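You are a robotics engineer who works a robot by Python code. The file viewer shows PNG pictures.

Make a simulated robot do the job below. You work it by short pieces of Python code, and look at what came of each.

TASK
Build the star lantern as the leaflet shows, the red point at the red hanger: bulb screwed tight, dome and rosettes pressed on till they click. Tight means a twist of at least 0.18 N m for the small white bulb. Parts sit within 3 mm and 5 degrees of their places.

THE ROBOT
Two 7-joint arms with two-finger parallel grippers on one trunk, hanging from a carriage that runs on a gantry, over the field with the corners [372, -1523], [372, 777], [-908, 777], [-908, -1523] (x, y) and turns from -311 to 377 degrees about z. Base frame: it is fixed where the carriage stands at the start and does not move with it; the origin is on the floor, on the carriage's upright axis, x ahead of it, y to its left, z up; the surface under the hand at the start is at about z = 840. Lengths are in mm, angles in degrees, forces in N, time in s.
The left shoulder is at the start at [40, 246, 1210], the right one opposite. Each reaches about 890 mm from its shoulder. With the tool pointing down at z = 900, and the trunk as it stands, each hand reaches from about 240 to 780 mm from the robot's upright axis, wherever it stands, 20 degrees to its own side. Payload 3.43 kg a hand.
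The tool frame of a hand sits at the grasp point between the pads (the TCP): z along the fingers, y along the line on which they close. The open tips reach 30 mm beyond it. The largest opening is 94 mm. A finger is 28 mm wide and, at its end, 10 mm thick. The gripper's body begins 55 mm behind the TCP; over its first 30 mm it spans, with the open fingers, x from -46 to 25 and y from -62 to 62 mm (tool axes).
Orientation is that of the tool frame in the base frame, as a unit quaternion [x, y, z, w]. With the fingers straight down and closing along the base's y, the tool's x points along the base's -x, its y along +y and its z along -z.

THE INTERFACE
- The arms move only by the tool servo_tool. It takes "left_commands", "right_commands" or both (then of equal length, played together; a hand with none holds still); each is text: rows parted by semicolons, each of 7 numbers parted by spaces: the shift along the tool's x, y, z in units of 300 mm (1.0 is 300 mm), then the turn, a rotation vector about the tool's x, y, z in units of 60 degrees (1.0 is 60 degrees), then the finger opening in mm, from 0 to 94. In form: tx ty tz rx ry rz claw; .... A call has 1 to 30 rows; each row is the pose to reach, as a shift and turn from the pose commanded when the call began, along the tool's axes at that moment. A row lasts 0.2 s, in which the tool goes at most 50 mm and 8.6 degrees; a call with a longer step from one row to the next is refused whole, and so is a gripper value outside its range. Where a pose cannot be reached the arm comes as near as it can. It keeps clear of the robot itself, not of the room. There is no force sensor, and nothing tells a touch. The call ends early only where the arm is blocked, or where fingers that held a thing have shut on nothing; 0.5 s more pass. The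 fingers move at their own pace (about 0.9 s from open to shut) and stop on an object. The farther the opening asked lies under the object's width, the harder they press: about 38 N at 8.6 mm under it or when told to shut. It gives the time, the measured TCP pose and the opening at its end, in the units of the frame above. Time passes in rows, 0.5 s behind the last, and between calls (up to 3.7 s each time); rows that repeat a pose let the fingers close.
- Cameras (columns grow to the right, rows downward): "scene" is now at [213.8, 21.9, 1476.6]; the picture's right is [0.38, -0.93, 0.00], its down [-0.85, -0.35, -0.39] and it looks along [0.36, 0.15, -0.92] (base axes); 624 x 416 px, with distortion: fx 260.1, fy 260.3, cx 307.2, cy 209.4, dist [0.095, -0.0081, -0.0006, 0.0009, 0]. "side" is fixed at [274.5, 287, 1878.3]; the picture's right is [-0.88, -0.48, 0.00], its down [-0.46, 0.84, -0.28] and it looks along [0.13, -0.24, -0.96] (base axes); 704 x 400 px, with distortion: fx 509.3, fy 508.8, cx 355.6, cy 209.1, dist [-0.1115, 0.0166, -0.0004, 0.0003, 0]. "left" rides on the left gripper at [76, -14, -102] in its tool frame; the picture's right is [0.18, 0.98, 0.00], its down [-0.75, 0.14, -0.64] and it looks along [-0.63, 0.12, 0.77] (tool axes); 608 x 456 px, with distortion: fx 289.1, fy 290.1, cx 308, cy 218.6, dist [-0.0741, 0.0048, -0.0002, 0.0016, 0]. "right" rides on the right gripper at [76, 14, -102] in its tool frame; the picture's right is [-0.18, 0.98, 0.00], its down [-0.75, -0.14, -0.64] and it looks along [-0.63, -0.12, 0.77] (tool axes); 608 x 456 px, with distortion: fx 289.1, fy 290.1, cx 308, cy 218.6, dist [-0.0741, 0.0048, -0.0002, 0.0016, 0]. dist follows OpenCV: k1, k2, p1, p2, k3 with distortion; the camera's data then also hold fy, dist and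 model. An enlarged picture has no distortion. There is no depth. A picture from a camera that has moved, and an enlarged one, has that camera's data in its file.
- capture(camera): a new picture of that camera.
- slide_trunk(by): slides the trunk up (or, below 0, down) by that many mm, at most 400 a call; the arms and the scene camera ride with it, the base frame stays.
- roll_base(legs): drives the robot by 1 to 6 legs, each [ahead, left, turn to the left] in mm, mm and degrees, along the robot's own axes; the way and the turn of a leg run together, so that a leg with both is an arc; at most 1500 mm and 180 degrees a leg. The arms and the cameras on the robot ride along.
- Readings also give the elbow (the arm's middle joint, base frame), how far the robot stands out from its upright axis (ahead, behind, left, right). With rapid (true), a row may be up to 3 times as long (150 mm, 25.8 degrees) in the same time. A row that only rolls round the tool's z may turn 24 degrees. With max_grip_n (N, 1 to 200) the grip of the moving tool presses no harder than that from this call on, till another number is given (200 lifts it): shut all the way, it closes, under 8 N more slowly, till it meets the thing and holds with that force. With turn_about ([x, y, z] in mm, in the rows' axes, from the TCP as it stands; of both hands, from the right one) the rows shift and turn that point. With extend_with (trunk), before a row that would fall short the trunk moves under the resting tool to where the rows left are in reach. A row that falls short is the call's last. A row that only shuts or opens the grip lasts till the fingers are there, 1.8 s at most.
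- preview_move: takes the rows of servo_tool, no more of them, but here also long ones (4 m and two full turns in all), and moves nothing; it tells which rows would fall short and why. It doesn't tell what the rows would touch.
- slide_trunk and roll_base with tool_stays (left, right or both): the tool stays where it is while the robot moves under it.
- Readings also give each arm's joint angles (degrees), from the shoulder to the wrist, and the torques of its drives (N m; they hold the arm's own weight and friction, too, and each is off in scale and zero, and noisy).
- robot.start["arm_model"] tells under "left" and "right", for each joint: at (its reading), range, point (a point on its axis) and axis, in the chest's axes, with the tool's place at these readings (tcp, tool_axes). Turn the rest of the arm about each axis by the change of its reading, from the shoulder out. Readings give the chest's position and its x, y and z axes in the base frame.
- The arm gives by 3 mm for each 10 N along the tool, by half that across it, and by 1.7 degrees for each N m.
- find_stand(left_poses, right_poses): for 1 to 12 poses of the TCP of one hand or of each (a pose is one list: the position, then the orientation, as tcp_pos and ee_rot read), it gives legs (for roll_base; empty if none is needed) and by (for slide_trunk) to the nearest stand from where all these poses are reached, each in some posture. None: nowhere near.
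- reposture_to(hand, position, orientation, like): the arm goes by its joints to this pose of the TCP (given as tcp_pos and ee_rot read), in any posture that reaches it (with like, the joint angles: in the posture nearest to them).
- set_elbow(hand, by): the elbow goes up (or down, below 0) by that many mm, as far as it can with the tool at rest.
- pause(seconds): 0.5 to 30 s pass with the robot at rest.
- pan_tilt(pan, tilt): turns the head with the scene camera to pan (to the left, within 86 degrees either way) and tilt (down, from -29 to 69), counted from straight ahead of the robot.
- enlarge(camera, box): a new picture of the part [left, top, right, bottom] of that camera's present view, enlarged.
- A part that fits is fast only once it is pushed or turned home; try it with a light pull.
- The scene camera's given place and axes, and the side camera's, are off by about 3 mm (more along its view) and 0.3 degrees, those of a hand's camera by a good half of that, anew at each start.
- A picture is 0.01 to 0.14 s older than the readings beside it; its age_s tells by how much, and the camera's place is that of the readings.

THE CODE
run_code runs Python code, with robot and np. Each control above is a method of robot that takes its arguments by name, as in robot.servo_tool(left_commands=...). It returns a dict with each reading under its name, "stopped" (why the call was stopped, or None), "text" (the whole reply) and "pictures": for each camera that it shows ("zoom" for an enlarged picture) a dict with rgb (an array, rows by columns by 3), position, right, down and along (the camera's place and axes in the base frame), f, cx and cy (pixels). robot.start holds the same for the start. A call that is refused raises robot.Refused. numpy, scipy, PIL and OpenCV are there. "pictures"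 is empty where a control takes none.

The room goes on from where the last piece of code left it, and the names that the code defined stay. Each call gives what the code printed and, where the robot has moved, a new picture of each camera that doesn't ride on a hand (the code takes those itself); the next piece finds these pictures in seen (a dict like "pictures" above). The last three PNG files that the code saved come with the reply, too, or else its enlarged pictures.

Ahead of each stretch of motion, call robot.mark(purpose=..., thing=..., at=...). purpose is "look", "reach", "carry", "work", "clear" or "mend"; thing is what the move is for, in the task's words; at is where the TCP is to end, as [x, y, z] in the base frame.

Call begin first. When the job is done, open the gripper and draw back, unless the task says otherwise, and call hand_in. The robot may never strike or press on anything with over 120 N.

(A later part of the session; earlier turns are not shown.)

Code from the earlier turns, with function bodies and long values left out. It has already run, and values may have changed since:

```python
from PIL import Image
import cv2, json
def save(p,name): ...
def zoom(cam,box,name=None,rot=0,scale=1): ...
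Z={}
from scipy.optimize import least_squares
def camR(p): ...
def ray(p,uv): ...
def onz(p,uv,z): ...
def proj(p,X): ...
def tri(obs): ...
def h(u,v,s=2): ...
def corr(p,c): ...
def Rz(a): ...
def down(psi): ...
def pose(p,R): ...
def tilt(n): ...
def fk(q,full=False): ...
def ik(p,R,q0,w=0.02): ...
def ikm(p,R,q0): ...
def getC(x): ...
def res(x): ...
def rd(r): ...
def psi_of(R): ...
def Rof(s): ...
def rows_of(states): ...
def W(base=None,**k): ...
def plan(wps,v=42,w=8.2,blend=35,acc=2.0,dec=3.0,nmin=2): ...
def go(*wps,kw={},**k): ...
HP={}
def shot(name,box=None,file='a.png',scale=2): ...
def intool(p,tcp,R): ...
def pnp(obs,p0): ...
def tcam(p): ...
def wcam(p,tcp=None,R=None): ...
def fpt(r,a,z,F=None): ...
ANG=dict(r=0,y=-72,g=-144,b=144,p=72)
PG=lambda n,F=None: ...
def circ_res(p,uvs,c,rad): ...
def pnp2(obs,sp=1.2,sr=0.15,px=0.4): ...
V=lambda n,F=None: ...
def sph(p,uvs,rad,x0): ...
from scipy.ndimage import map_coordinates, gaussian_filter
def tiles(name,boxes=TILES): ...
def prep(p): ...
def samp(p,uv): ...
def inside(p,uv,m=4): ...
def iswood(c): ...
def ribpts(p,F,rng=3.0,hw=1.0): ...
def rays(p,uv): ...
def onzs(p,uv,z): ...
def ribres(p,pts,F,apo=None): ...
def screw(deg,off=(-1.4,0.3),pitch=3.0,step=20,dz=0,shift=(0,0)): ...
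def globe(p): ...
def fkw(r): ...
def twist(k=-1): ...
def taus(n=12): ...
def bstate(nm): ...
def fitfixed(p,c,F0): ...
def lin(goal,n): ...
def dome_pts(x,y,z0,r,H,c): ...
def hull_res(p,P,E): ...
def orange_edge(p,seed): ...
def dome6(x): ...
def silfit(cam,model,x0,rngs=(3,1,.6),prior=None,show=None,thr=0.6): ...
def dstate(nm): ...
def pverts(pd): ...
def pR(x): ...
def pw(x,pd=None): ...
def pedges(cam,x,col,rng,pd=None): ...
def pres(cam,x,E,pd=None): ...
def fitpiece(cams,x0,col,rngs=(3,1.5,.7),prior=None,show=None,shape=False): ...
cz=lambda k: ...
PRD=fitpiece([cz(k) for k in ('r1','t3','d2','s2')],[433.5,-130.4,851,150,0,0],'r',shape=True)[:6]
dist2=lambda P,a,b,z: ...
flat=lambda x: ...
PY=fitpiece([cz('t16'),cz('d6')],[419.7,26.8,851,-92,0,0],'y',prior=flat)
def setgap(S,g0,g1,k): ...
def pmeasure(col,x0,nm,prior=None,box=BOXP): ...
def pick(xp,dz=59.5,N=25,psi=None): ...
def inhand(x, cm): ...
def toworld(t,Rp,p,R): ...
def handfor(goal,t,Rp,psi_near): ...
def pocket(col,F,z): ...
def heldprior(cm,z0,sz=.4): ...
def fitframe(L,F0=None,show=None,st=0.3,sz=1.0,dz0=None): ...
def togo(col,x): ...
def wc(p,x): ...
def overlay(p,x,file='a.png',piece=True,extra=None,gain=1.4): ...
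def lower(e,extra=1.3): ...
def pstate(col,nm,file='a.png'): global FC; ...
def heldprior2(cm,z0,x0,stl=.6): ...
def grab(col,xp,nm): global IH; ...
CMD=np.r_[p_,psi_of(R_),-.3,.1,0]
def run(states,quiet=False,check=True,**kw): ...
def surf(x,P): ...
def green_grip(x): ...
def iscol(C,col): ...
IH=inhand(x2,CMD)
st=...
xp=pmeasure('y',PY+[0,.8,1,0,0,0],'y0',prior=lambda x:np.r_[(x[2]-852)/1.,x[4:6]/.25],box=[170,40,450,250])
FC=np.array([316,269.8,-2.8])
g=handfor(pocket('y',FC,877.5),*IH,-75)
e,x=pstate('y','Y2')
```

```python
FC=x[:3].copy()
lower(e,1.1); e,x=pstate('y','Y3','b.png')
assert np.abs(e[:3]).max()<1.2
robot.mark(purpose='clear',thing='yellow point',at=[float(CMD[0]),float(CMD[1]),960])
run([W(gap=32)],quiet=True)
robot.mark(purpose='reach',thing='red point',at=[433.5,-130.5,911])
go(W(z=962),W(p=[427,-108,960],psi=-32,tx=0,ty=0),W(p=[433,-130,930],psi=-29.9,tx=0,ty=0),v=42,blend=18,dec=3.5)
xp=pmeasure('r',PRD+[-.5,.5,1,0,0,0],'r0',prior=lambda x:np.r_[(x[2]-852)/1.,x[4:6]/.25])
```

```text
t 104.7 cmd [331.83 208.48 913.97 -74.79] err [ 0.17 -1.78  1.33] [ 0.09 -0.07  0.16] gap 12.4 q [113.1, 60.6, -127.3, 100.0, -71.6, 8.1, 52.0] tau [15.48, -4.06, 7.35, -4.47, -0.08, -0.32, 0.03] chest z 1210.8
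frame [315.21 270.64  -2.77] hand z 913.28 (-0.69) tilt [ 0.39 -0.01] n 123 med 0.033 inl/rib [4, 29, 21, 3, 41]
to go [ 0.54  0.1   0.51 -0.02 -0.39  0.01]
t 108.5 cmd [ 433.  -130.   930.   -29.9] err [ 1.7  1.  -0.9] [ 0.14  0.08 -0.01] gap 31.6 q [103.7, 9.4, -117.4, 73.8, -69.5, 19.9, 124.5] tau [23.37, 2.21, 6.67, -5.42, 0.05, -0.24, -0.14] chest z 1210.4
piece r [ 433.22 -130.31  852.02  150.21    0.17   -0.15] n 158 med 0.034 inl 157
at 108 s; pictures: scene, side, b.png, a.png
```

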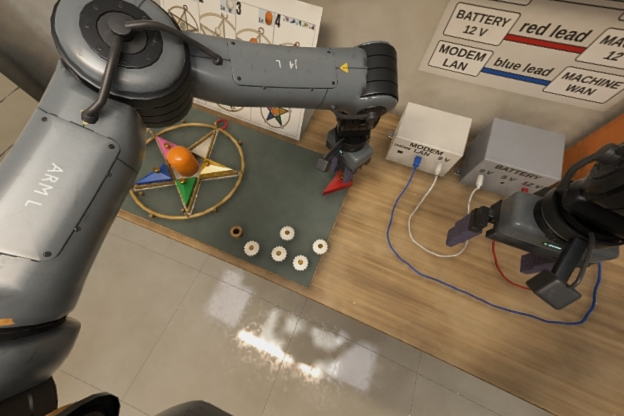

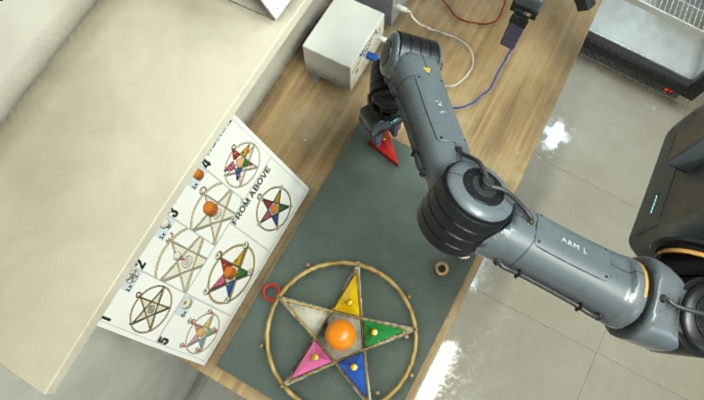

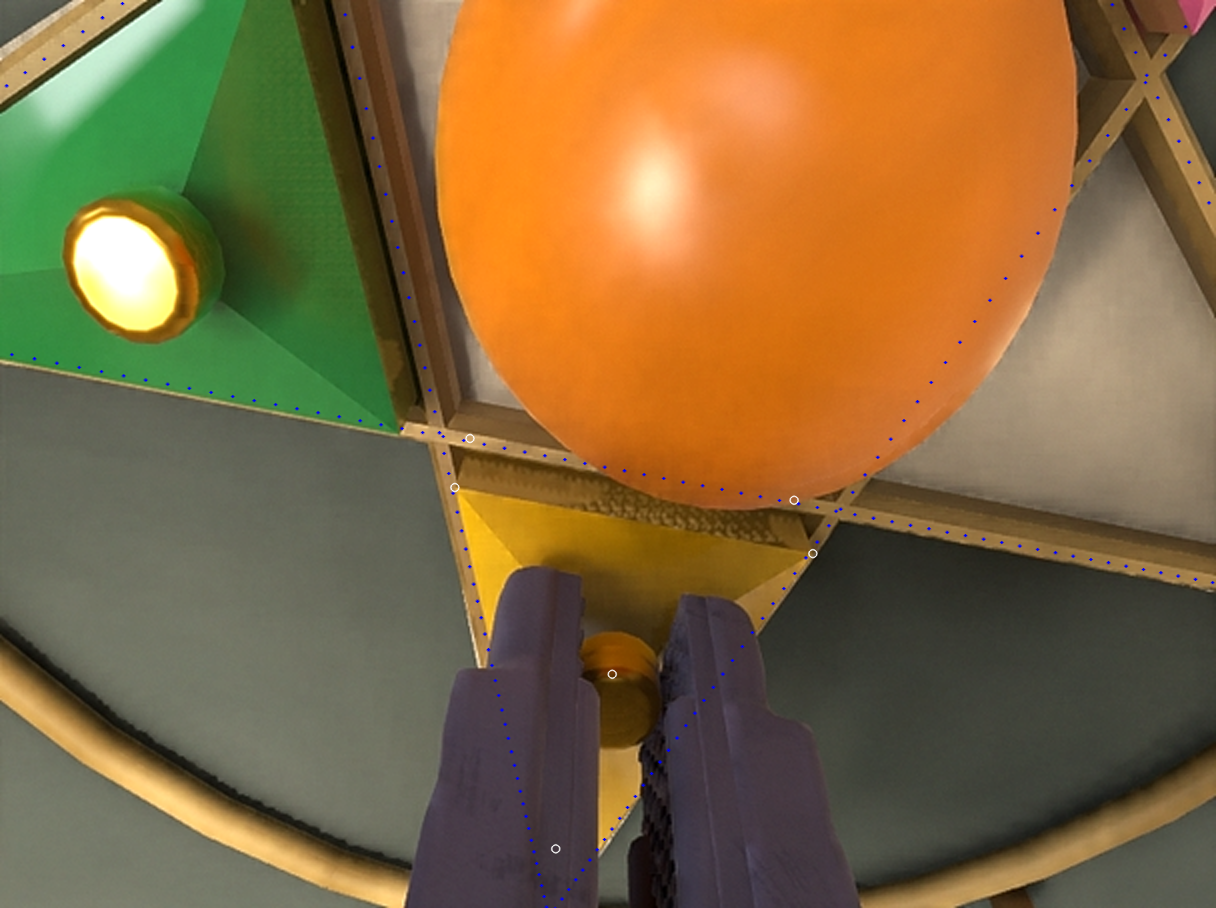

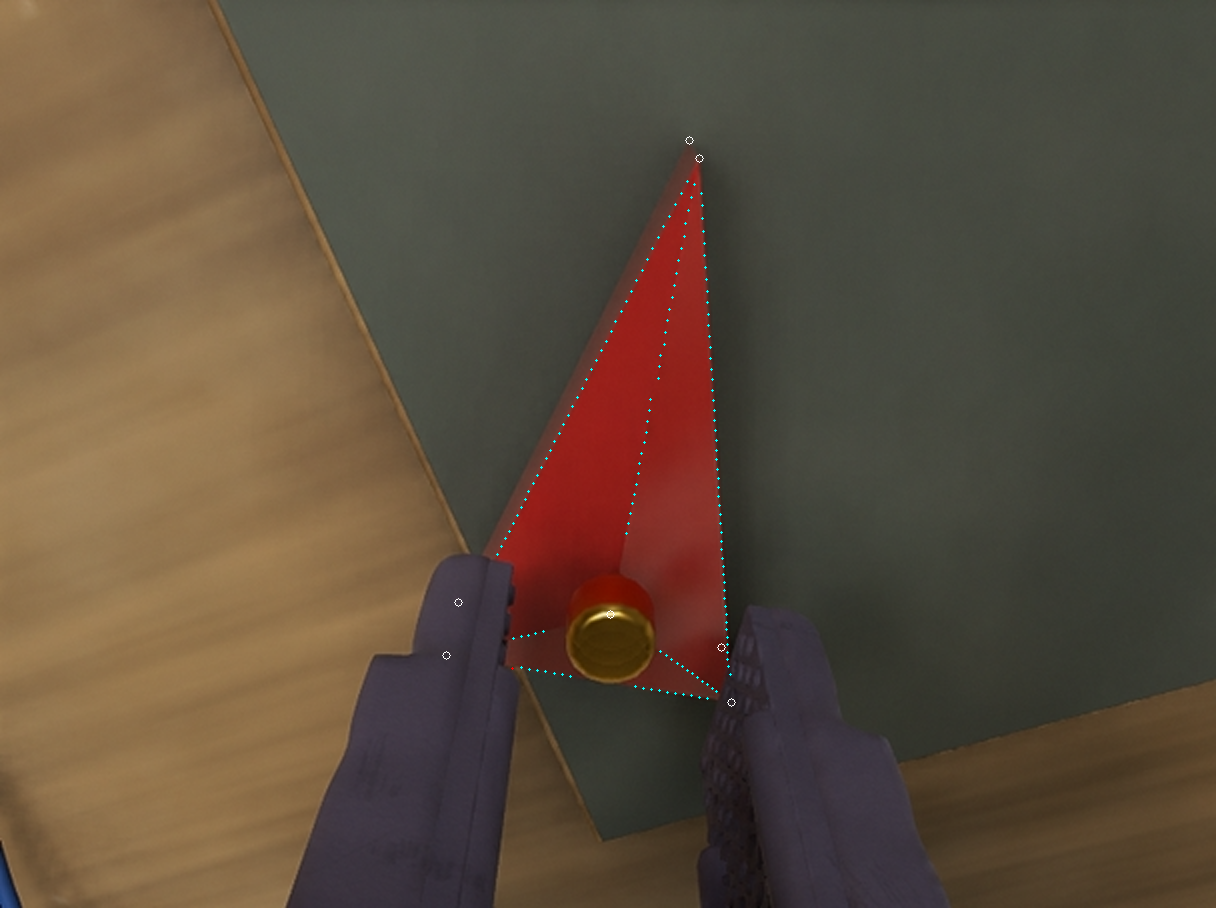

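```python
grab('r',xp,'r1')
FC=np.array([315.5,269.8,-2.8]); g=handfor(pocket('r',FC,878),*IH,-183); print(g)
robot.mark(purpose='carry',thing='red point',at=[float(g[0]),float(g[1]),914])
go(W(z=965),W(g,dx=14,dy=-10,z=965,dpsi=3),g,v=38,blend=20,dec=3.5)
e,x=pstate('r','R2')
Z['tt']=zoom('scene',[160,110,240,185],'c.png',scale=2)
```

```text
t 110.9 cmd [ 433.22 -130.31  911.52  -29.9 ] err [ 1.78 -0.19 -0.82] [ 0.14  0.08 -0.01] gap 12.4 q [101.8, 9.0, -117.9, 72.7, -68.4, 18.7, 124.1] tau [24.08, 1.69, 6.98, -5.77, -0.15, -0.17, -0.02] chest z 1210.4
piece r [ 432.5  -130.01  851.92  150.3     0.15   -0.08] n 125 med 0.031 inl 123
[ 0.77 -0.1  59.6 ]
[ 378.67  266.44  937.6  -183.      0.17   -0.      0.  ]
t 116.0 cmd [ 378.67  266.44  937.6  -183.  ] err [-1.47  0.26 -0.8 ] [ 0.06 -0.    0.25] gap 12.4 q [116.2, 55.6, -133.2, 84.0, -70.5, 16.3, -67.4] tau [19.21, -4.23, 7.57, -4.52, -0.09, -0.34, 0.03] chest z 1210.2
frame [316.63 269.42  -2.92] hand z 935.51 (-2.09) tilt [ 0.13 -0.13] n 145 med 0.029 inl/rib [40, 47, 5, 0, 23]
to go [  0.99  -0.66 -21.31  -0.12  -0.13   0.13]
at 116 s; pictures: scene, side, b.png, a.png, c.png
```

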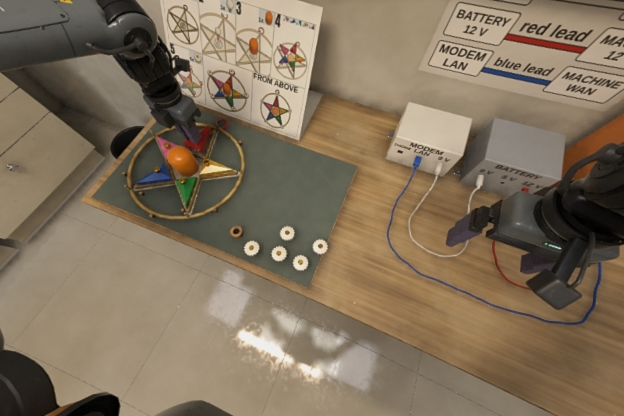

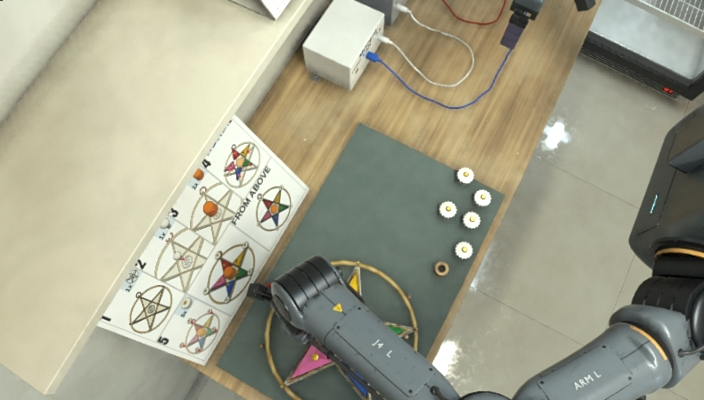

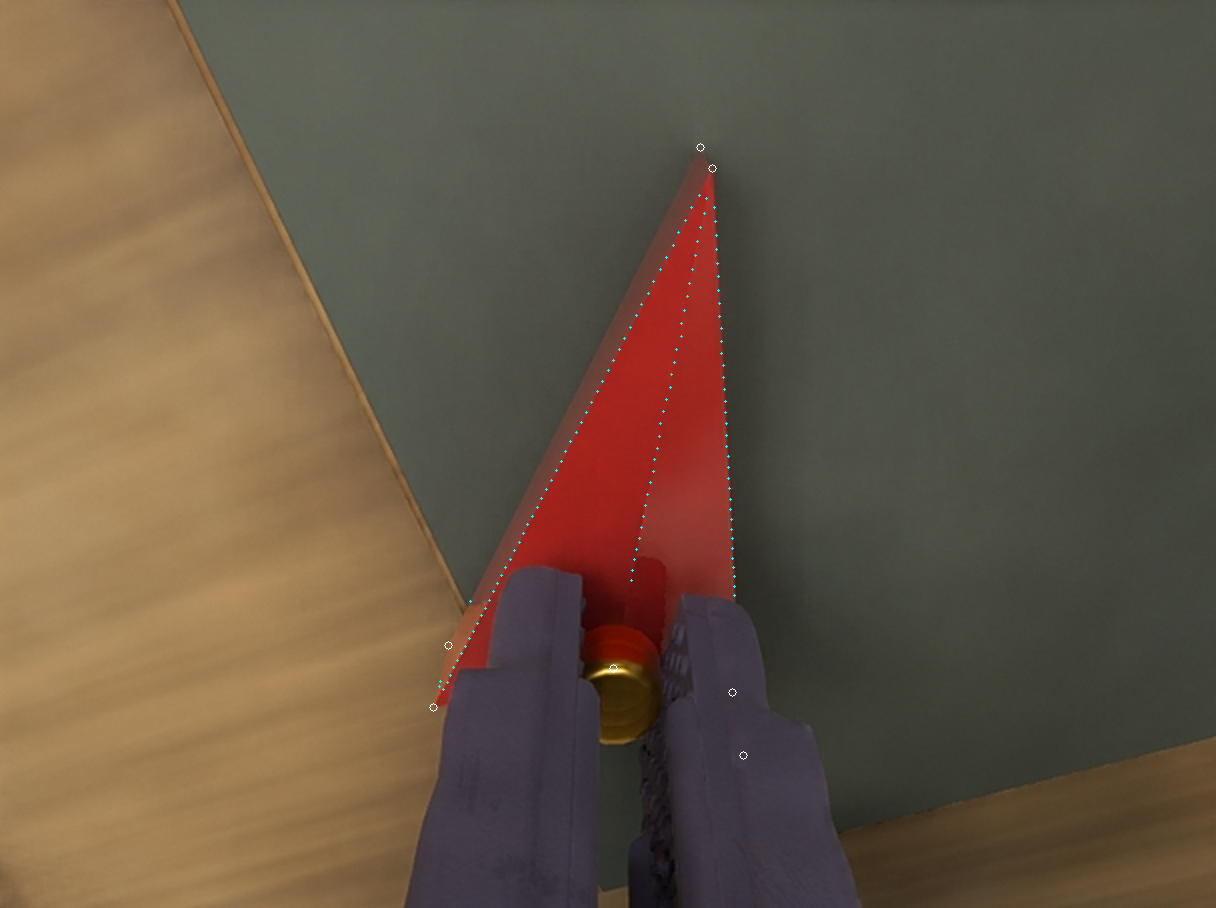

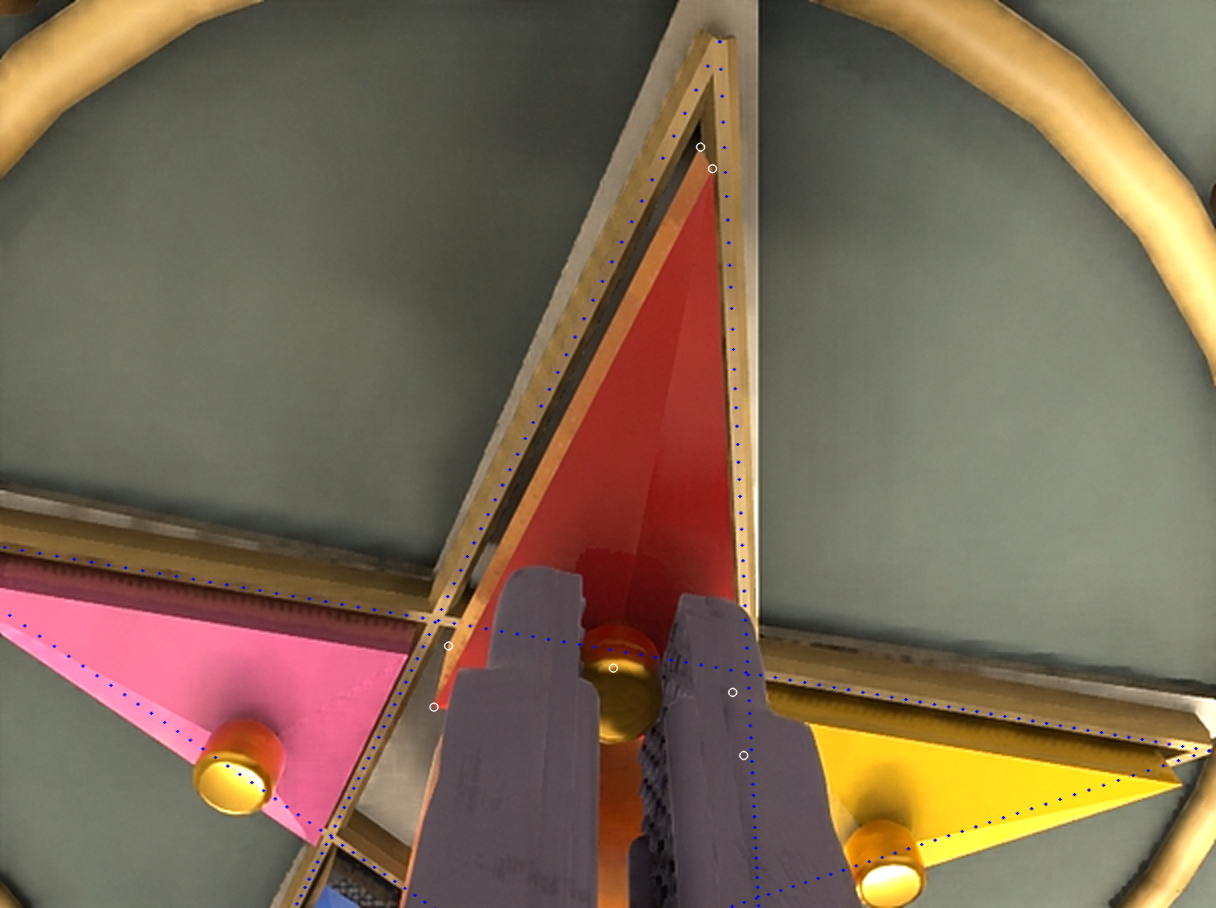

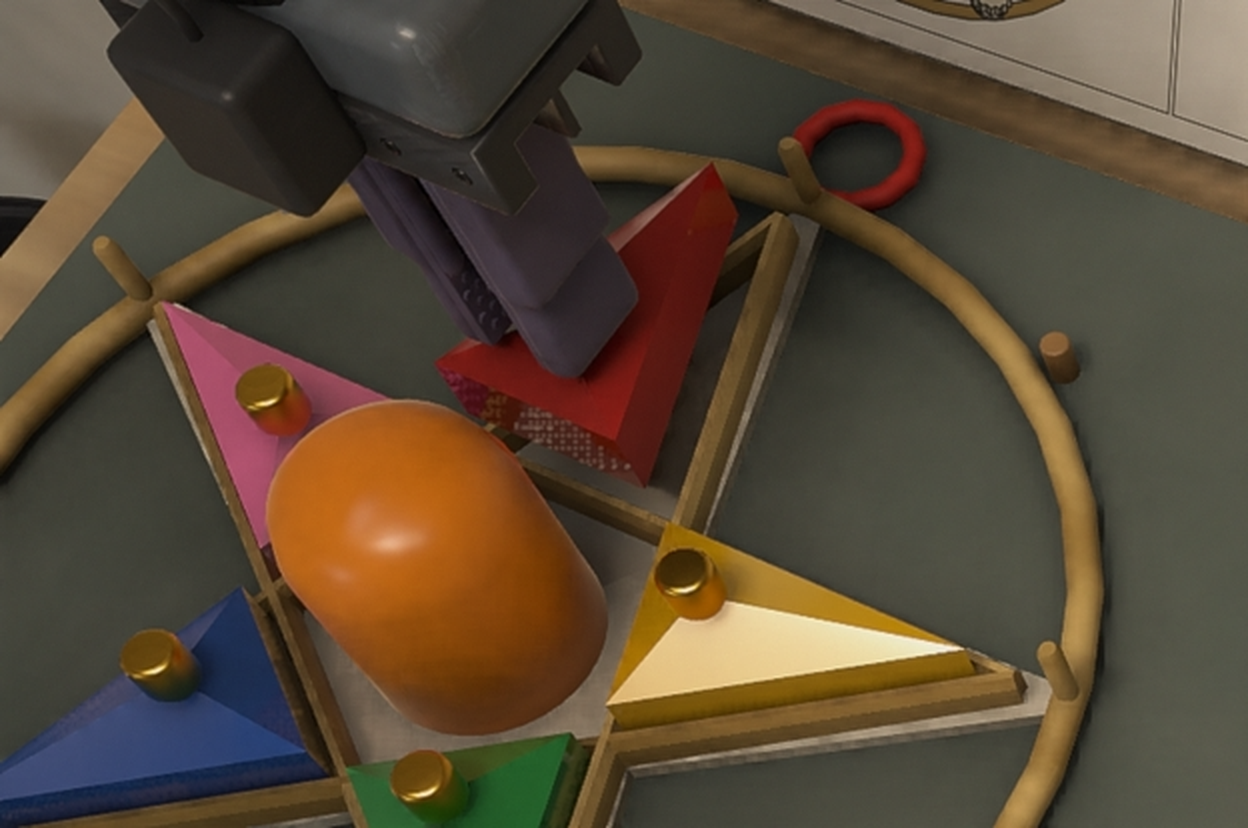

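```python
FC=x[:3].copy()
lower(e,1.6); e,x=pstate('r','R3','b.png')
cA=corr(HP['b0a'],np.array([-1.53,-1.87,-2.07,-0.03,0.16,0.16]))
ROS={1:[177.2,1.6],2:[190.15,-63.5],3:[243.15,-60.4],4:[190.05,-118.15],5:[243.1,-146.3]}
im=cv2.resize(np.clip(cA['rgb'][20:290,35:215]*1.15,0,255).astype(np.uint8),None,fx=4,fy=4,interpolation=cv2.INTER_CUBIC)
an=np.radians(np.arange(0,360,5))
for k in (4,5):
    for rad,z,col in [(18,873,(255,0,0)),(18,864,(0,0,255)),(14,851,(0,255,0)),(3.7,878.2,(255,0,255))]:
        for q in proj(cA,np.c_[ROS[k][0]+rad*np.cos(an),ROS[k][1]+rad*np.sin(an),0*an+z]): cv2.circle(im,(int((q[0]-35)*4+2),int((q[1]-20)*4+2)),1,col,-1)
Image.fromarray(im).save('a.png')
```

```text
t 117.3 cmd [ 379.66  265.78  914.69 -183.13] err [0.74 0.62 0.31] [ 0.06 -0.    0.38] gap 12.4 q [111.3, 55.9, -129.7, 82.5, -69.9, 14.2, -68.0] tau [17.41, -3.13, 7.19, -4.99, 0.18, -0.29, -0.11] chest z 1210.8
frame [315.58 269.84  -3.14] hand z 914.47 (-0.22) tilt [ 0.11 -0.14] n 108 med 0.03 inl/rib [29, 43, 5, 0, 9]
to go [-1.09  0.21 -0.27 -0.21 -0.11  0.14]
at 117 s; pictures: scene, side, b.png, a.png
```

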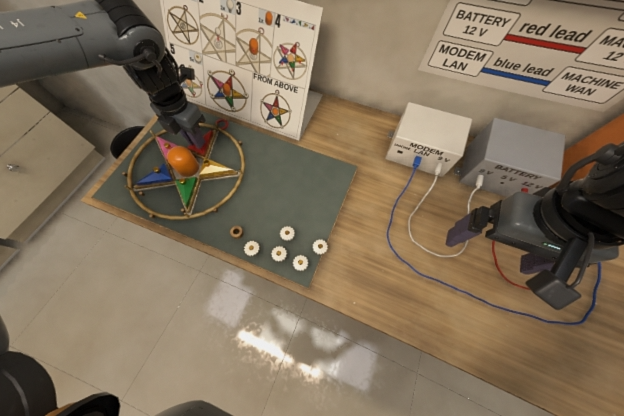

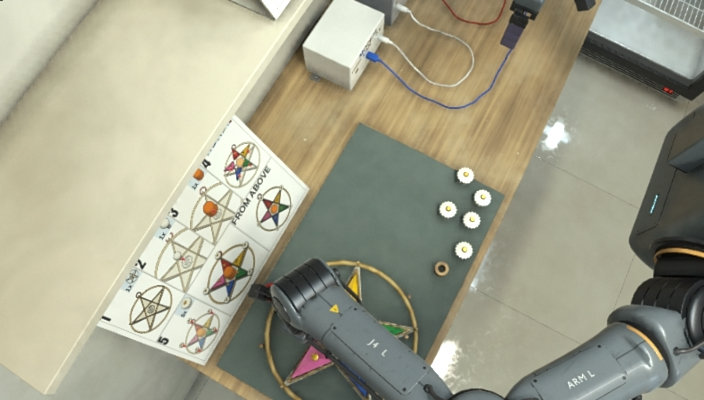

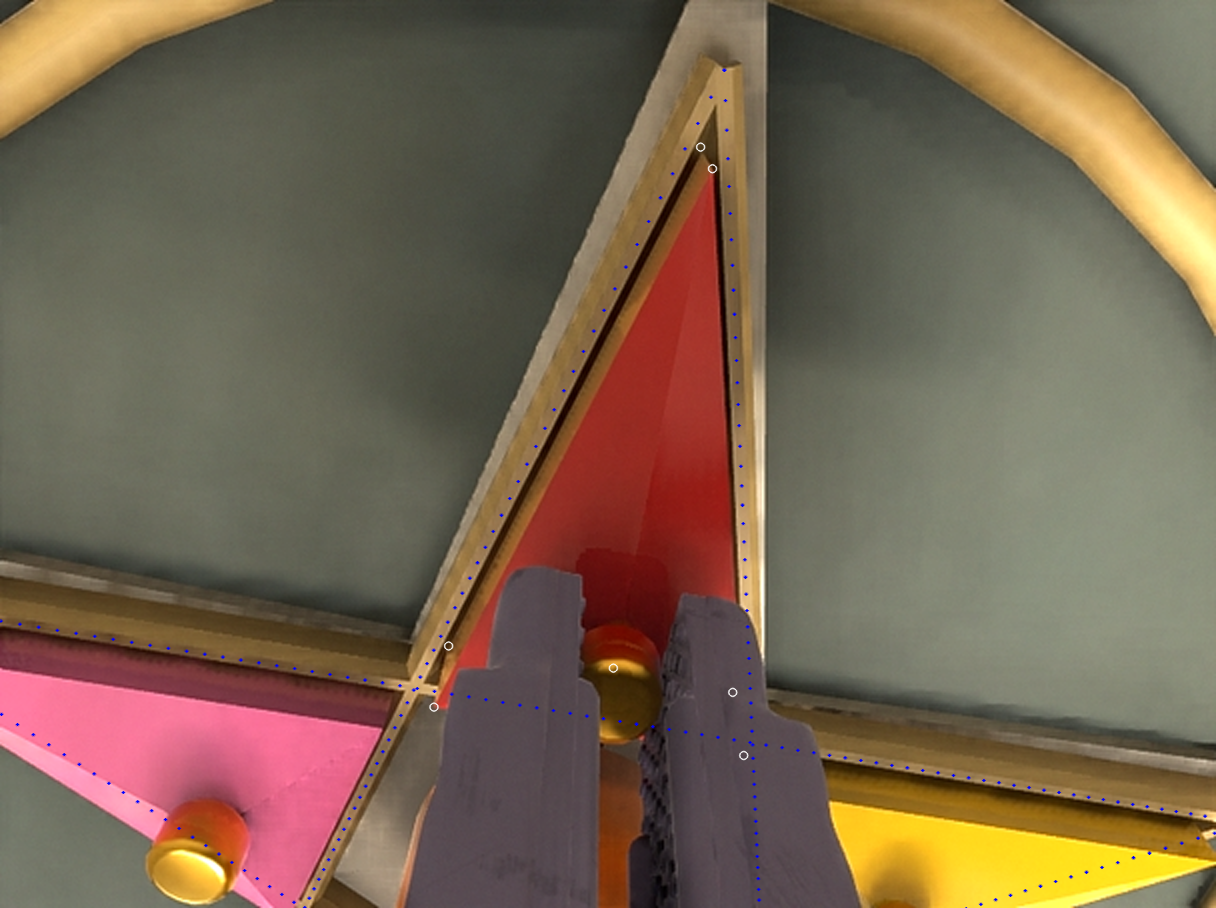

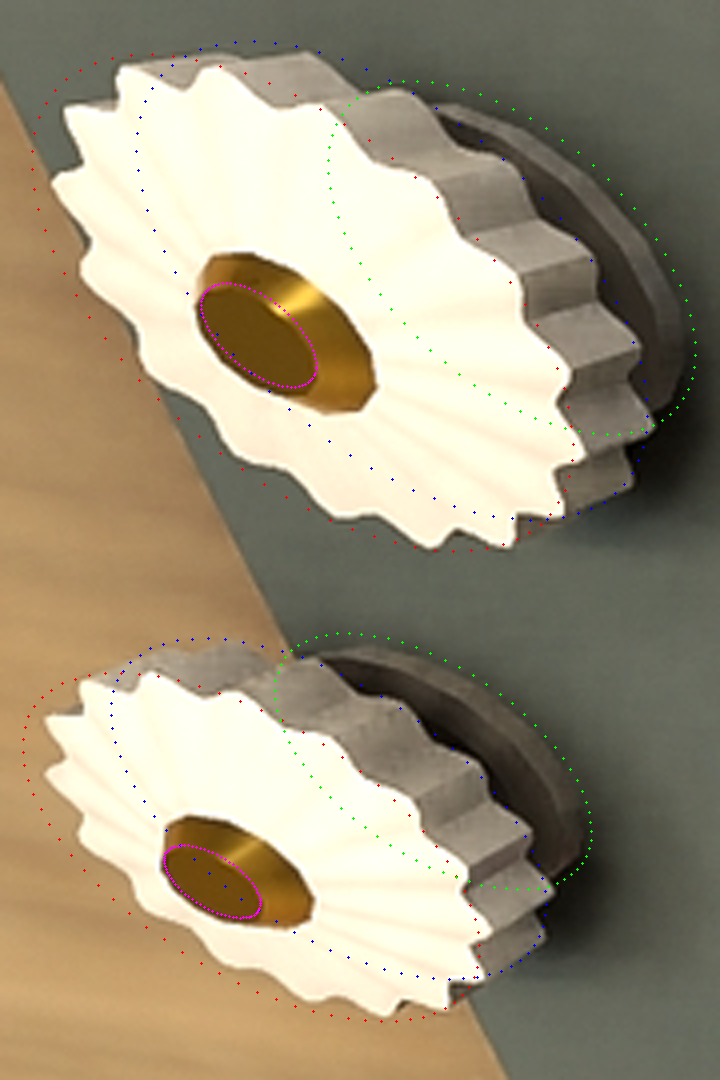

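```python
RD=np.array([16.6,.8,21.,5.7,24.3])  # mean rim radius, tooth height, rim z, cap radius, cap-base z
def rres(cam,x,E,rd_=None):
    r0,a,zr,rc,zc=RD if rd_ is None else rd_
    P=onzs(cam,E[0],x[2]+zr)-x[:3]; th=np.arctan2(P[:,1],P[:,0]); Q=onzs(cam,E[1],x[2]+zc)-x[:3]
    return np.r_[np.hypot(P[:,0],P[:,1])-r0-a*np.cos(18*(th-np.radians(x[3]))),np.hypot(Q[:,0],Q[:,1])-rc]
def redges(cam,x,rng,rd_=None,flat=False,mask=None):
    r0,a,zr,rc,zc=RD if rd_ is None else rd_; out=[]
    for kind in (0,1):
        th=np.radians(np.arange(0,360,1.5 if kind==0 else 4.))
        if kind==0 and mask is not None: th=th[np.abs(np.cos(th-np.radians(mask)))>.6]
        rr=(r0+(0 if flat else a)*np.cos(18*(th-np.radians(x[3]))) if kind==0 else rc+0*th)[:,None]+np.arange(-rng,rng,.04)
        P=np.stack([x[0]+rr*np.cos(th)[:,None],x[1]+rr*np.sin(th)[:,None],0*rr+x[2]+(zr,zc)[kind]],-1); U=proj(cam,P.reshape(-1,3)).reshape(len(th),-1,2); C=samp(cam,U)
        v=-C[...,2] if kind==0 else 200*C[...,2]/(C[...,0]+5)
        g=gaussian_filter(np.gradient(v,axis=1),(0,2)); j=g.argmax(1); ok=(g.max(1)>.6)&inside(cam,U).all(1)&(j>1)&(j<rr.shape[1]-2)
        out.append(U[np.arange(len(th)),j][ok])
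    return out
def fitros(cams,x0,sz=.7,shape=False,show=None,mask=None,rngs=(3.5,2,1,.6),prior=None):
    [prep(c) for c in cams]; x=np.r_[x0,RD] if shape else np.array(x0,float); z0=x[2]; sh=lambda x:(x[4:] if shape else None)
    for it,rng in enumerate(rngs):
        Es=[redges(c,x,rng,sh(x),it<2,mask) for c in cams]
        if it<2:
            P=np.vstack([onzs(c,E[0],x[2]+RD[2]) for c,E in zip(cams,Es)])-x[:3]; th=np.arctan2(P[:,1],P[:,0]); rr=np.hypot(P[:,0],P[:,1]); x[3]=np.degrees(np.angle(((rr-rr.mean())*np.exp(18j*th)).sum()))/18
        x00=x.copy()
        s=least_squares(lambda d:np.r_[np.concatenate([rres(c,x00+d,E,sh(x00+d)) for c,E in zip(cams,Es)])/(.12*max(1,rng*1.5)),np.repeat((x00[2]+d[2]-z0)/sz,25)],np.zeros(len(x)),loss='cauchy'); x=x00+s.x
    e=s.fun[:-25]*.12; print('ros',x,'n',len(e),'med',np.median(np.abs(e)).round(3))
    if show:
        c=cams[0]; im=cv2.resize(c['rgb'],None,fx=2,fy=2,interpolation=cv2.INTER_CUBIC)
        for q,r_ in zip(np.vstack(Es[0]),rres(c,x,Es[0],sh(x))): cv2.circle(im,(int(round(2*q[0]+.5)),int(round(2*q[1]+.5))),1,(0,0,255) if abs(r_)<.25 else (255,0,0),-1)
        Image.fromarray(im).save(show)
    return x
prep(HP['b0a']);prep(HP['b0z']); cb=np.array([-1.53,-1.87,-2.07,-0.03,0.16,0.16]); cA=corr(HP['b0a'],cb); cZ=corr(HP['b0z'],cb)
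sh=[fitros(cs,[*ROS[k],851,0],sz=.01,shape=True,show=f)[4:] for k,cs,f in [(1,[cZ,cA,cz('t1'),cz('d1'),cz('s1')],'a.png'),(3,[cA,cz('m1'),cz('t1'),cz('d1'),cz('s1')],None),(2,[cA,cz('t1'),cz('d1')],None)]]
RD=np.mean(sh,0); print(RD)
RX={k:fitros([cA,cz('t3')],[*ROS[k],851,0],sz=.05) for k in ROS}
LF=zoom('scene',[252,86,300,132],'b.png',scale=2)
```

```text
ros [177.1    1.74 851.    -8.33  17.54   0.4   19.89   5.63  25.77] n 960 med 0.147
ros [243.26 -60.38 851.    -1.52  17.64   0.13  20.69   5.56  25.1 ] n 1016 med 0.174
ros [190.21 -63.23 851.    -2.53  17.73   0.11  20.95   5.55  25.19] n 640 med 0.147
[17.64  0.22 20.51  5.58 25.36]
ros [177.22   1.69 851.   -15.38] n 370 med 0.182
ros [190.2  -63.03 851.    -2.1 ] n 365 med 0.187
ros [243.16 -60.11 851.    -4.55] n 352 med 0.202
ros [ 190.38 -118.23  851.     -3.97] n 353 med 0.239
ros [ 243.28 -146.22  850.99    8.71] n 332 med 0.235
at 117 s; pictures: a.png, b.png
```

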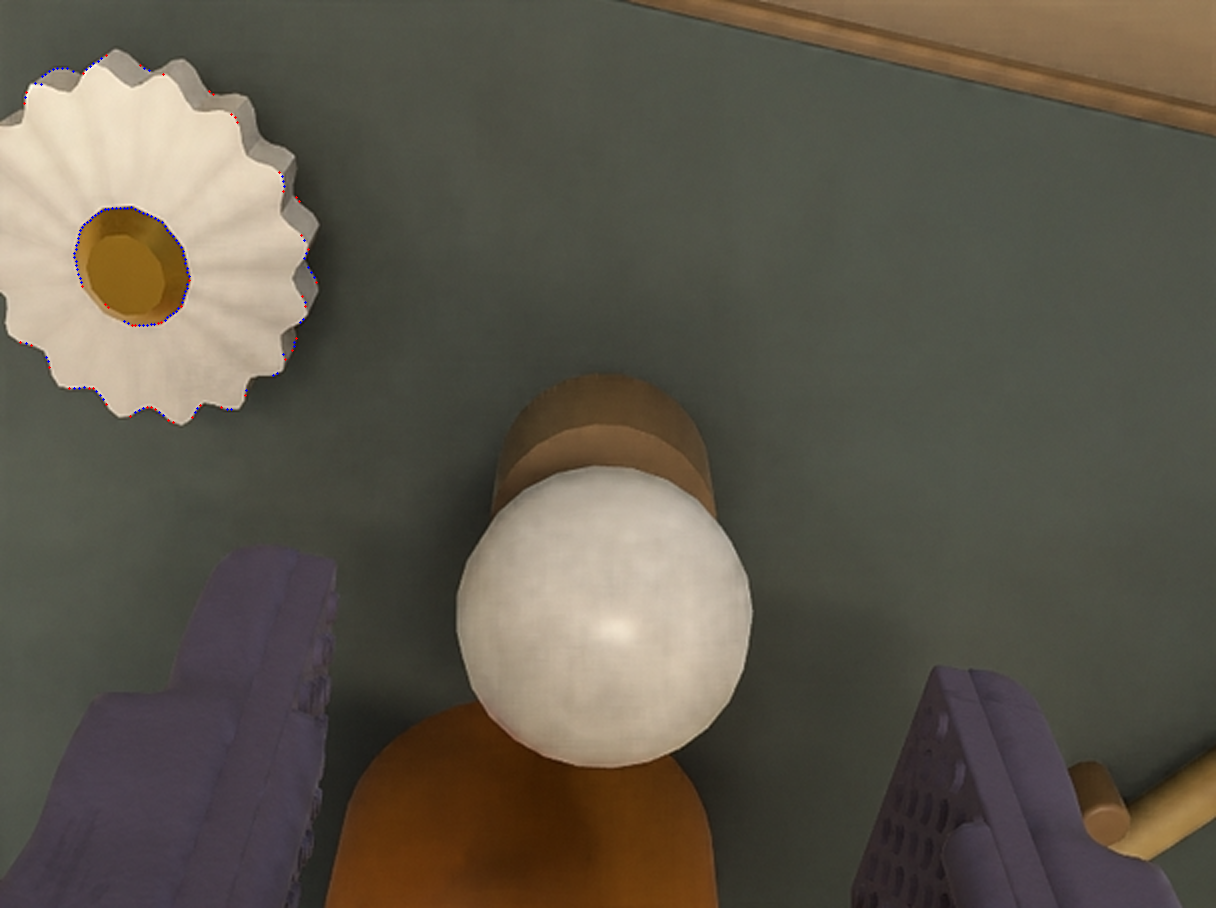

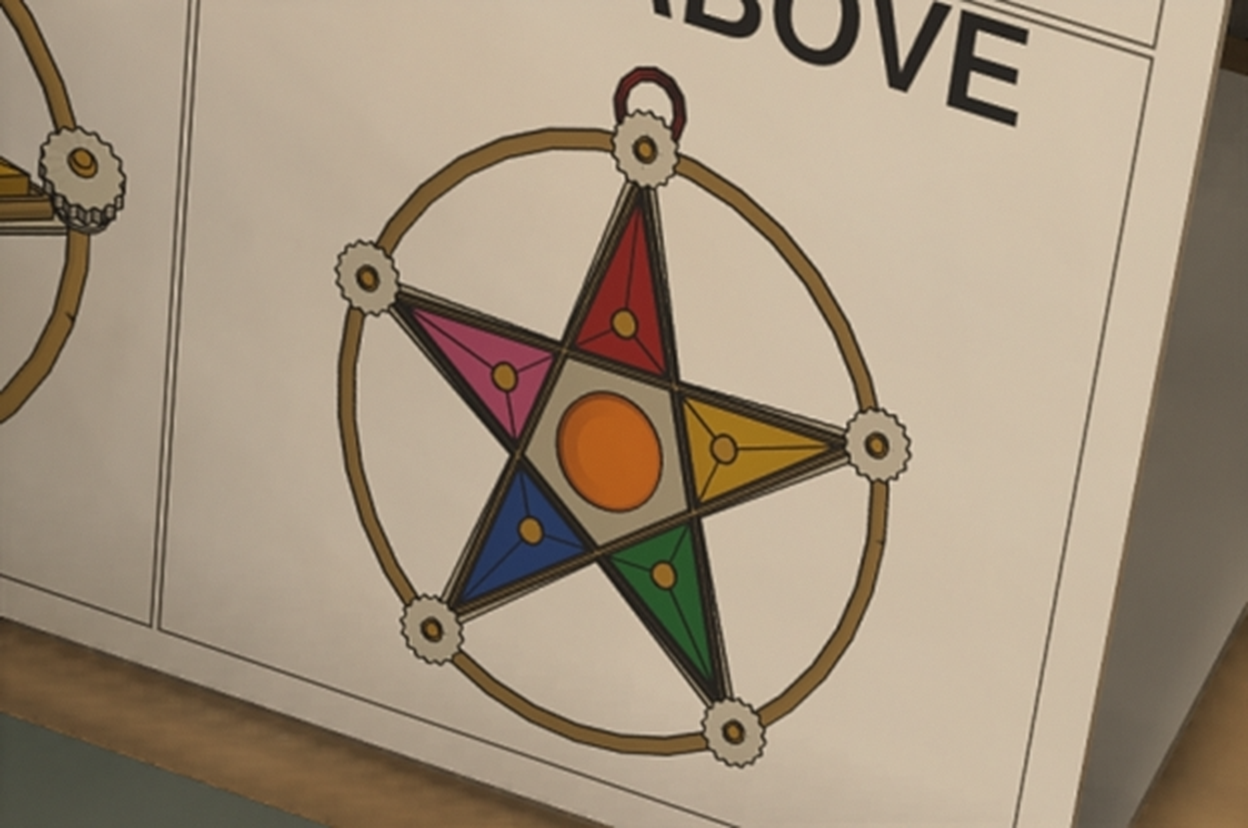

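```python
c=cz('s1'); x_=np.array([*ROS[1],851,0]); E=redges(c,x_,3,None,True); P=onzs(c,E[0],872)-x_[:3]; th=np.arctan2(P[:,1],P[:,0]); rr=np.hypot(P[:,0],P[:,1])
amp={n:round(2*abs(((rr-rr.mean())*np.exp(1j*n*th)).mean()),2) for n in range(13,21)}; print(amp,rr.min(),rr.max()); NT=max(amp,key=amp.get)
RD=np.array([17.1,.8,21.,5.6,25.3])
def rres(cam,x,E,rd_=None):
    r0,a,zr,rc,zc=RD if rd_ is None else rd_
    P=onzs(cam,E[0],x[2]+zr)-x[:3]; th=np.arctan2(P[:,1],P[:,0]); Q=onzs(cam,E[1],x[2]+zc)-x[:3]
    return np.r_[np.hypot(P[:,0],P[:,1])-r0-a*np.cos(NT*(th-np.radians(x[3]))),np.hypot(Q[:,0],Q[:,1])-rc]
def redges(cam,x,rng,rd_=None,flat=False,mask=None):
    r0,a,zr,rc,zc=RD if rd_ is None else rd_; out=[]
    for kind in (0,1):
        th=np.radians(np.arange(0,360,1.5 if kind==0 else 4.))
        if kind==0 and mask is not None: th=th[np.abs(np.cos(th-np.radians(mask)))>.5]
        rr=(r0+(0 if flat else a)*np.cos(NT*(th-np.radians(x[3]))) if kind==0 else rc+0*th)[:,None]+np.arange(-rng,rng,.04)
        P=np.stack([x[0]+rr*np.cos(th)[:,None],x[1]+rr*np.sin(th)[:,None],0*rr+x[2]+(zr,zc)[kind]],-1); U=proj(cam,P.reshape(-1,3)).reshape(len(th),-1,2); C=samp(cam,U)
        v=-C[...,0]**2/250 if kind==0 else 200*C[...,2]/(C[...,0]+5)
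        g=gaussian_filter(np.gradient(v,axis=1),(0,2)); pk=(g>=np.roll(g,1,1))&(g>=np.roll(g,-1,1))&(g>(.35 if kind==0 else .999)*g.max(1,keepdims=True))
        j=pk.argmax(1); ok=(g.max(1)>.5)&inside(cam,U).all(1)&(j>1)&(j<rr.shape[1]-2)
        out.append(U[np.arange(len(th)),j][ok])
    return out
def fitros(cams,x0,sz=.7,shape=False,show=None,mask=None,rngs=(3.5,2,1,.6)):
    [prep(c) for c in cams]; x=np.r_[x0,RD] if shape else np.array(x0,float); z0=x[2]; sh=lambda x:(x[4:] if shape else None)
    for it,rng in enumerate(rngs):
        Es=[redges(c,x,rng,sh(x),it<2,mask) for c in cams]
        if it<2:
            P=np.vstack([onzs(c,E[0],x[2]+RD[2]) for c,E in zip(cams,Es)])-x[:3]; th=np.arctan2(P[:,1],P[:,0]); rr=np.hypot(P[:,0],P[:,1]); x[3]=np.degrees(np.angle(((rr-rr.mean())*np.exp(1j*NT*th)).sum()))/NT
        x00=x.copy()
        s=least_squares(lambda d:np.r_[np.concatenate([rres(c,x00+d,E,sh(x00+d)) for c,E in zip(cams,Es)])/(.12*max(1,rng*1.5)),np.repeat((x00[2]+d[2]-z0)/sz,25)],np.zeros(len(x)),loss='cauchy'); x=x00+s.x
    e=s.fun[:-25]*.12; print('ros',x,'n',len(e),'med',np.median(np.abs(e)).round(3))
    if show:
        c=cams[0]; im=cv2.resize(c['rgb'],None,fx=2,fy=2,interpolation=cv2.INTER_CUBIC)
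        for q,r_ in zip(np.vstack(Es[0]),rres(c,x,Es[0],sh(x))): cv2.circle(im,(int(round(2*q[0]+.5)),int(round(2*q[1]+.5))),1,(0,0,255) if abs(r_)<.25 else (255,0,0),-1)
        Image.fromarray(im).save(show)
    return x
sh=[fitros(cs,[*ROS[k],851,0],sz=.01,shape=True,show=f)[4:] for k,cs,f in [(1,[cZ,cA,cz('t1'),cz('d1'),cz('s1')],None),(3,[cA,cz('m1'),cz('t1'),cz('d1'),cz('s1')],None),(2,[cA,cz('t1'),cz('d1')],None)]]
RD=np.mean(sh,0); print(RD)
RX={k:fitros([cA,cz('t3')],[*ROS[k],851,0],sz=.05) for k in ROS}
src=np.array([fpt(147.6,ANG[n],0,[0,0,0])[:2] for n in 'rygbp']); dst=np.array([h(*u) for u in [(645,149),(877,445),(734,732),(432,629),(367,278)]])
Hm,_=cv2.findHomography(src,dst); prep(LF)
for n,c0 in zip('rygbp',src):
    th=np.radians(np.arange(0,360,2.)); rr=np.arange(14.5,20,.1); U=cv2.perspectiveTransform(np.stack([c0[0]+rr*np.cos(th)[:,None],c0[1]+rr*np.sin(th)[:,None]],-1),Hm)
    q=rr[samp(LF,U).sum(-1).argmin(1)]; z=((q-q.mean())*np.exp(1j*NT*th)).mean(); print(n,round(2*abs(z),2),round(np.degrees(np.angle(z))/NT,1))
```

```text
{13: np.float64(0.01), 14: np.float64(0.01), 15: np.float64(0.08), 16: np.float64(0.86), 17: np.float64(0.08), 18: np.float64(0.03), 19: np.float64(0.02), 20: np.float64(0.02)} 15.86159939553717 18.283153615742684
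ros [177.16   1.76 851.    -7.76  16.87   0.89  21.59   5.64  25.74] n 1536 med 0.094
ros [243.27 -60.35 851.     2.57  16.87   0.86  20.7    5.56  25.13] n 1553 med 0.136
ros [190.23 -63.22 851.    -0.02  16.87   0.87  21.03   5.56  25.18] n 949 med 0.119
[16.87  0.87 21.11  5.59 25.35]
ros [177.28   1.59 851.01  -7.75] n 516 med 0.098
ros [190.26 -63.1  851.     0.07] n 550 med 0.119
ros [242.95 -60.07 850.99   2.55] n 510 med 0.155
ros [ 190.31 -117.82  851.      0.11] n 515 med 0.123
ros [ 243.09 -145.69  850.98    6.72] n 480 med 0.133
r 0.57 -0.3
y 0.53 -0.1
g 0.54 0.5
b 0.56 -0.5
p 0.55 -0.0
at 117 s; pictures: none, as the robot has not moved
```

```python
robot.mark(purpose='clear',thing='red point',at=[float(CMD[0]),float(CMD[1]),960])
run([W(gap=32)],quiet=True)
robot.mark(purpose='reach',thing='rosette',at=[243.2,-60.3,888])
st=plan([W(z=965),W(p=[362,190,965],psi=-179),W(p=[251,-42,945],psi=-167,tx=0,ty=0),W(p=[243.2,-60.3,916],psi=-166.2,tx=0,ty=0)],v=42,blend=18,dec=3.5)
run(setgap(st,32,49,3))
BOXR=[235,75,385,188]
def rmeasure(x0,nm,sz=.7,mask=None,show='a.png',box=BOXR,rngs=(3.5,2,1,.6)):
    p=shot(nm,box,None); prep(p); return fitros([wcam(p)],x0,sz=sz,show=show,mask=mask,rngs=rngs)
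xr=rmeasure(RX[3]+[0,0,.7,0],'q0',sz=1); fitros([wcam(HP['q0'])],xr,sz=50)
```

```text
t 121.1 cmd [ 243.2  -60.3  916.  -166.2] err [ 0.7 -2.1 -1.2] [ 0.34  0.04 -0.02] gap 48.4 q [107.7, 32.0, -116.5, 124.2, -68.1, 3.3, 12.8] tau [18.12, 0.77, 6.96, -2.74, -0.03, -0.27, -0.11] chest z 1210.5
ros [245.63 -58.1  853.21   2.54] n 329 med 0.048
ros [245.67 -58.07 853.31   2.54] n 329 med 0.046
at 121 s; pictures: scene, side, a.png
```

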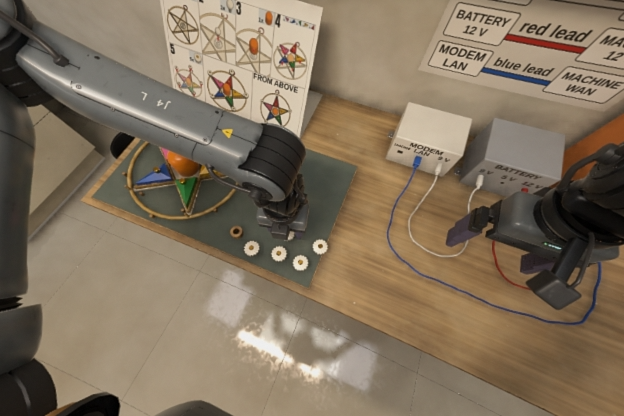

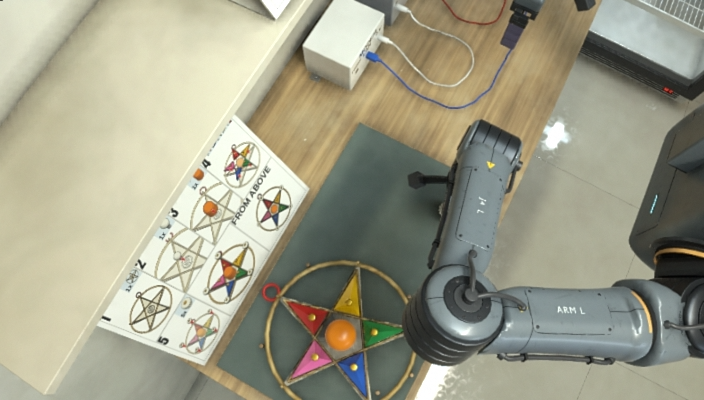

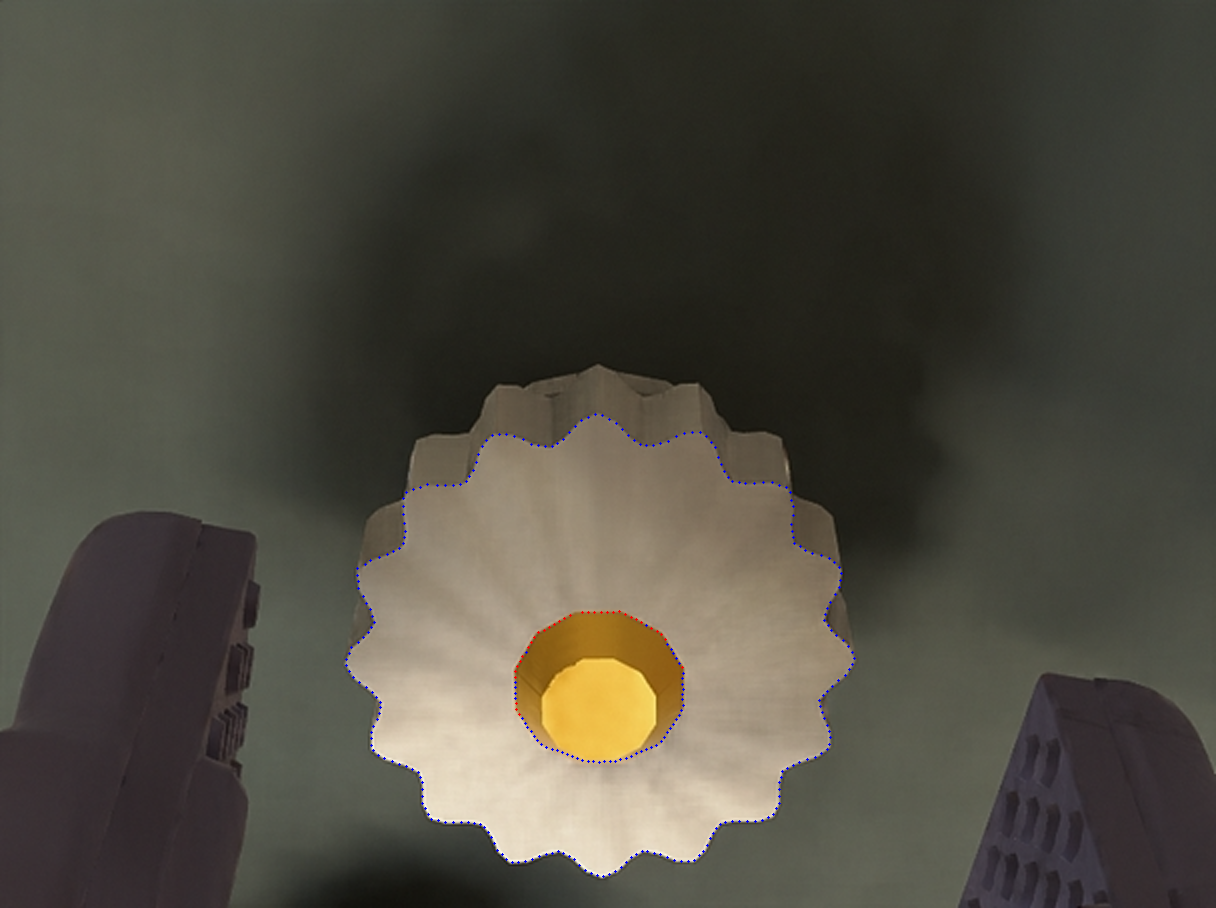

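```python
L=tiles('Q0'); [prep(p) for p in L]; Pm={3:fitros([wcam(HP['q0'])],[*xr[:2],853,xr[3]],sz=.01)}
for k in (1,2,4,5):
    for p in L:
        c=wcam(p); x0=RX[k]+[2.4,2.1,2,0]; uv=proj(c,x0[:3]+np.array([[20,0,21],[-20,0,21],[0,20,21],[0,-20,21]]))
        if inside(c,uv).all(): print(k,end=' '); Pm[k]=fitros([c],x0,sz=.01); break
for a in Pm:
    for b_ in Pm:
        if a<b_: print(a,b_,round(np.linalg.norm(Pm[a][:2]-Pm[b_][:2])/np.linalg.norm(np.array(ROS[a])-ROS[b_]),4))
shot('qf',None,'a.png',1)
```

```text
ros [245.52 -58.14 853.     2.54] n 327 med 0.048
2 ros [192.95 -61.12 853.    -0.1 ] n 280 med 0.083
4 ros [ 192.68 -115.88  853.      0.05] n 173 med 0.079
3 4 0.9977
2 3 0.9918
2 4 1.002
at 121 s; pictures: a.png
```

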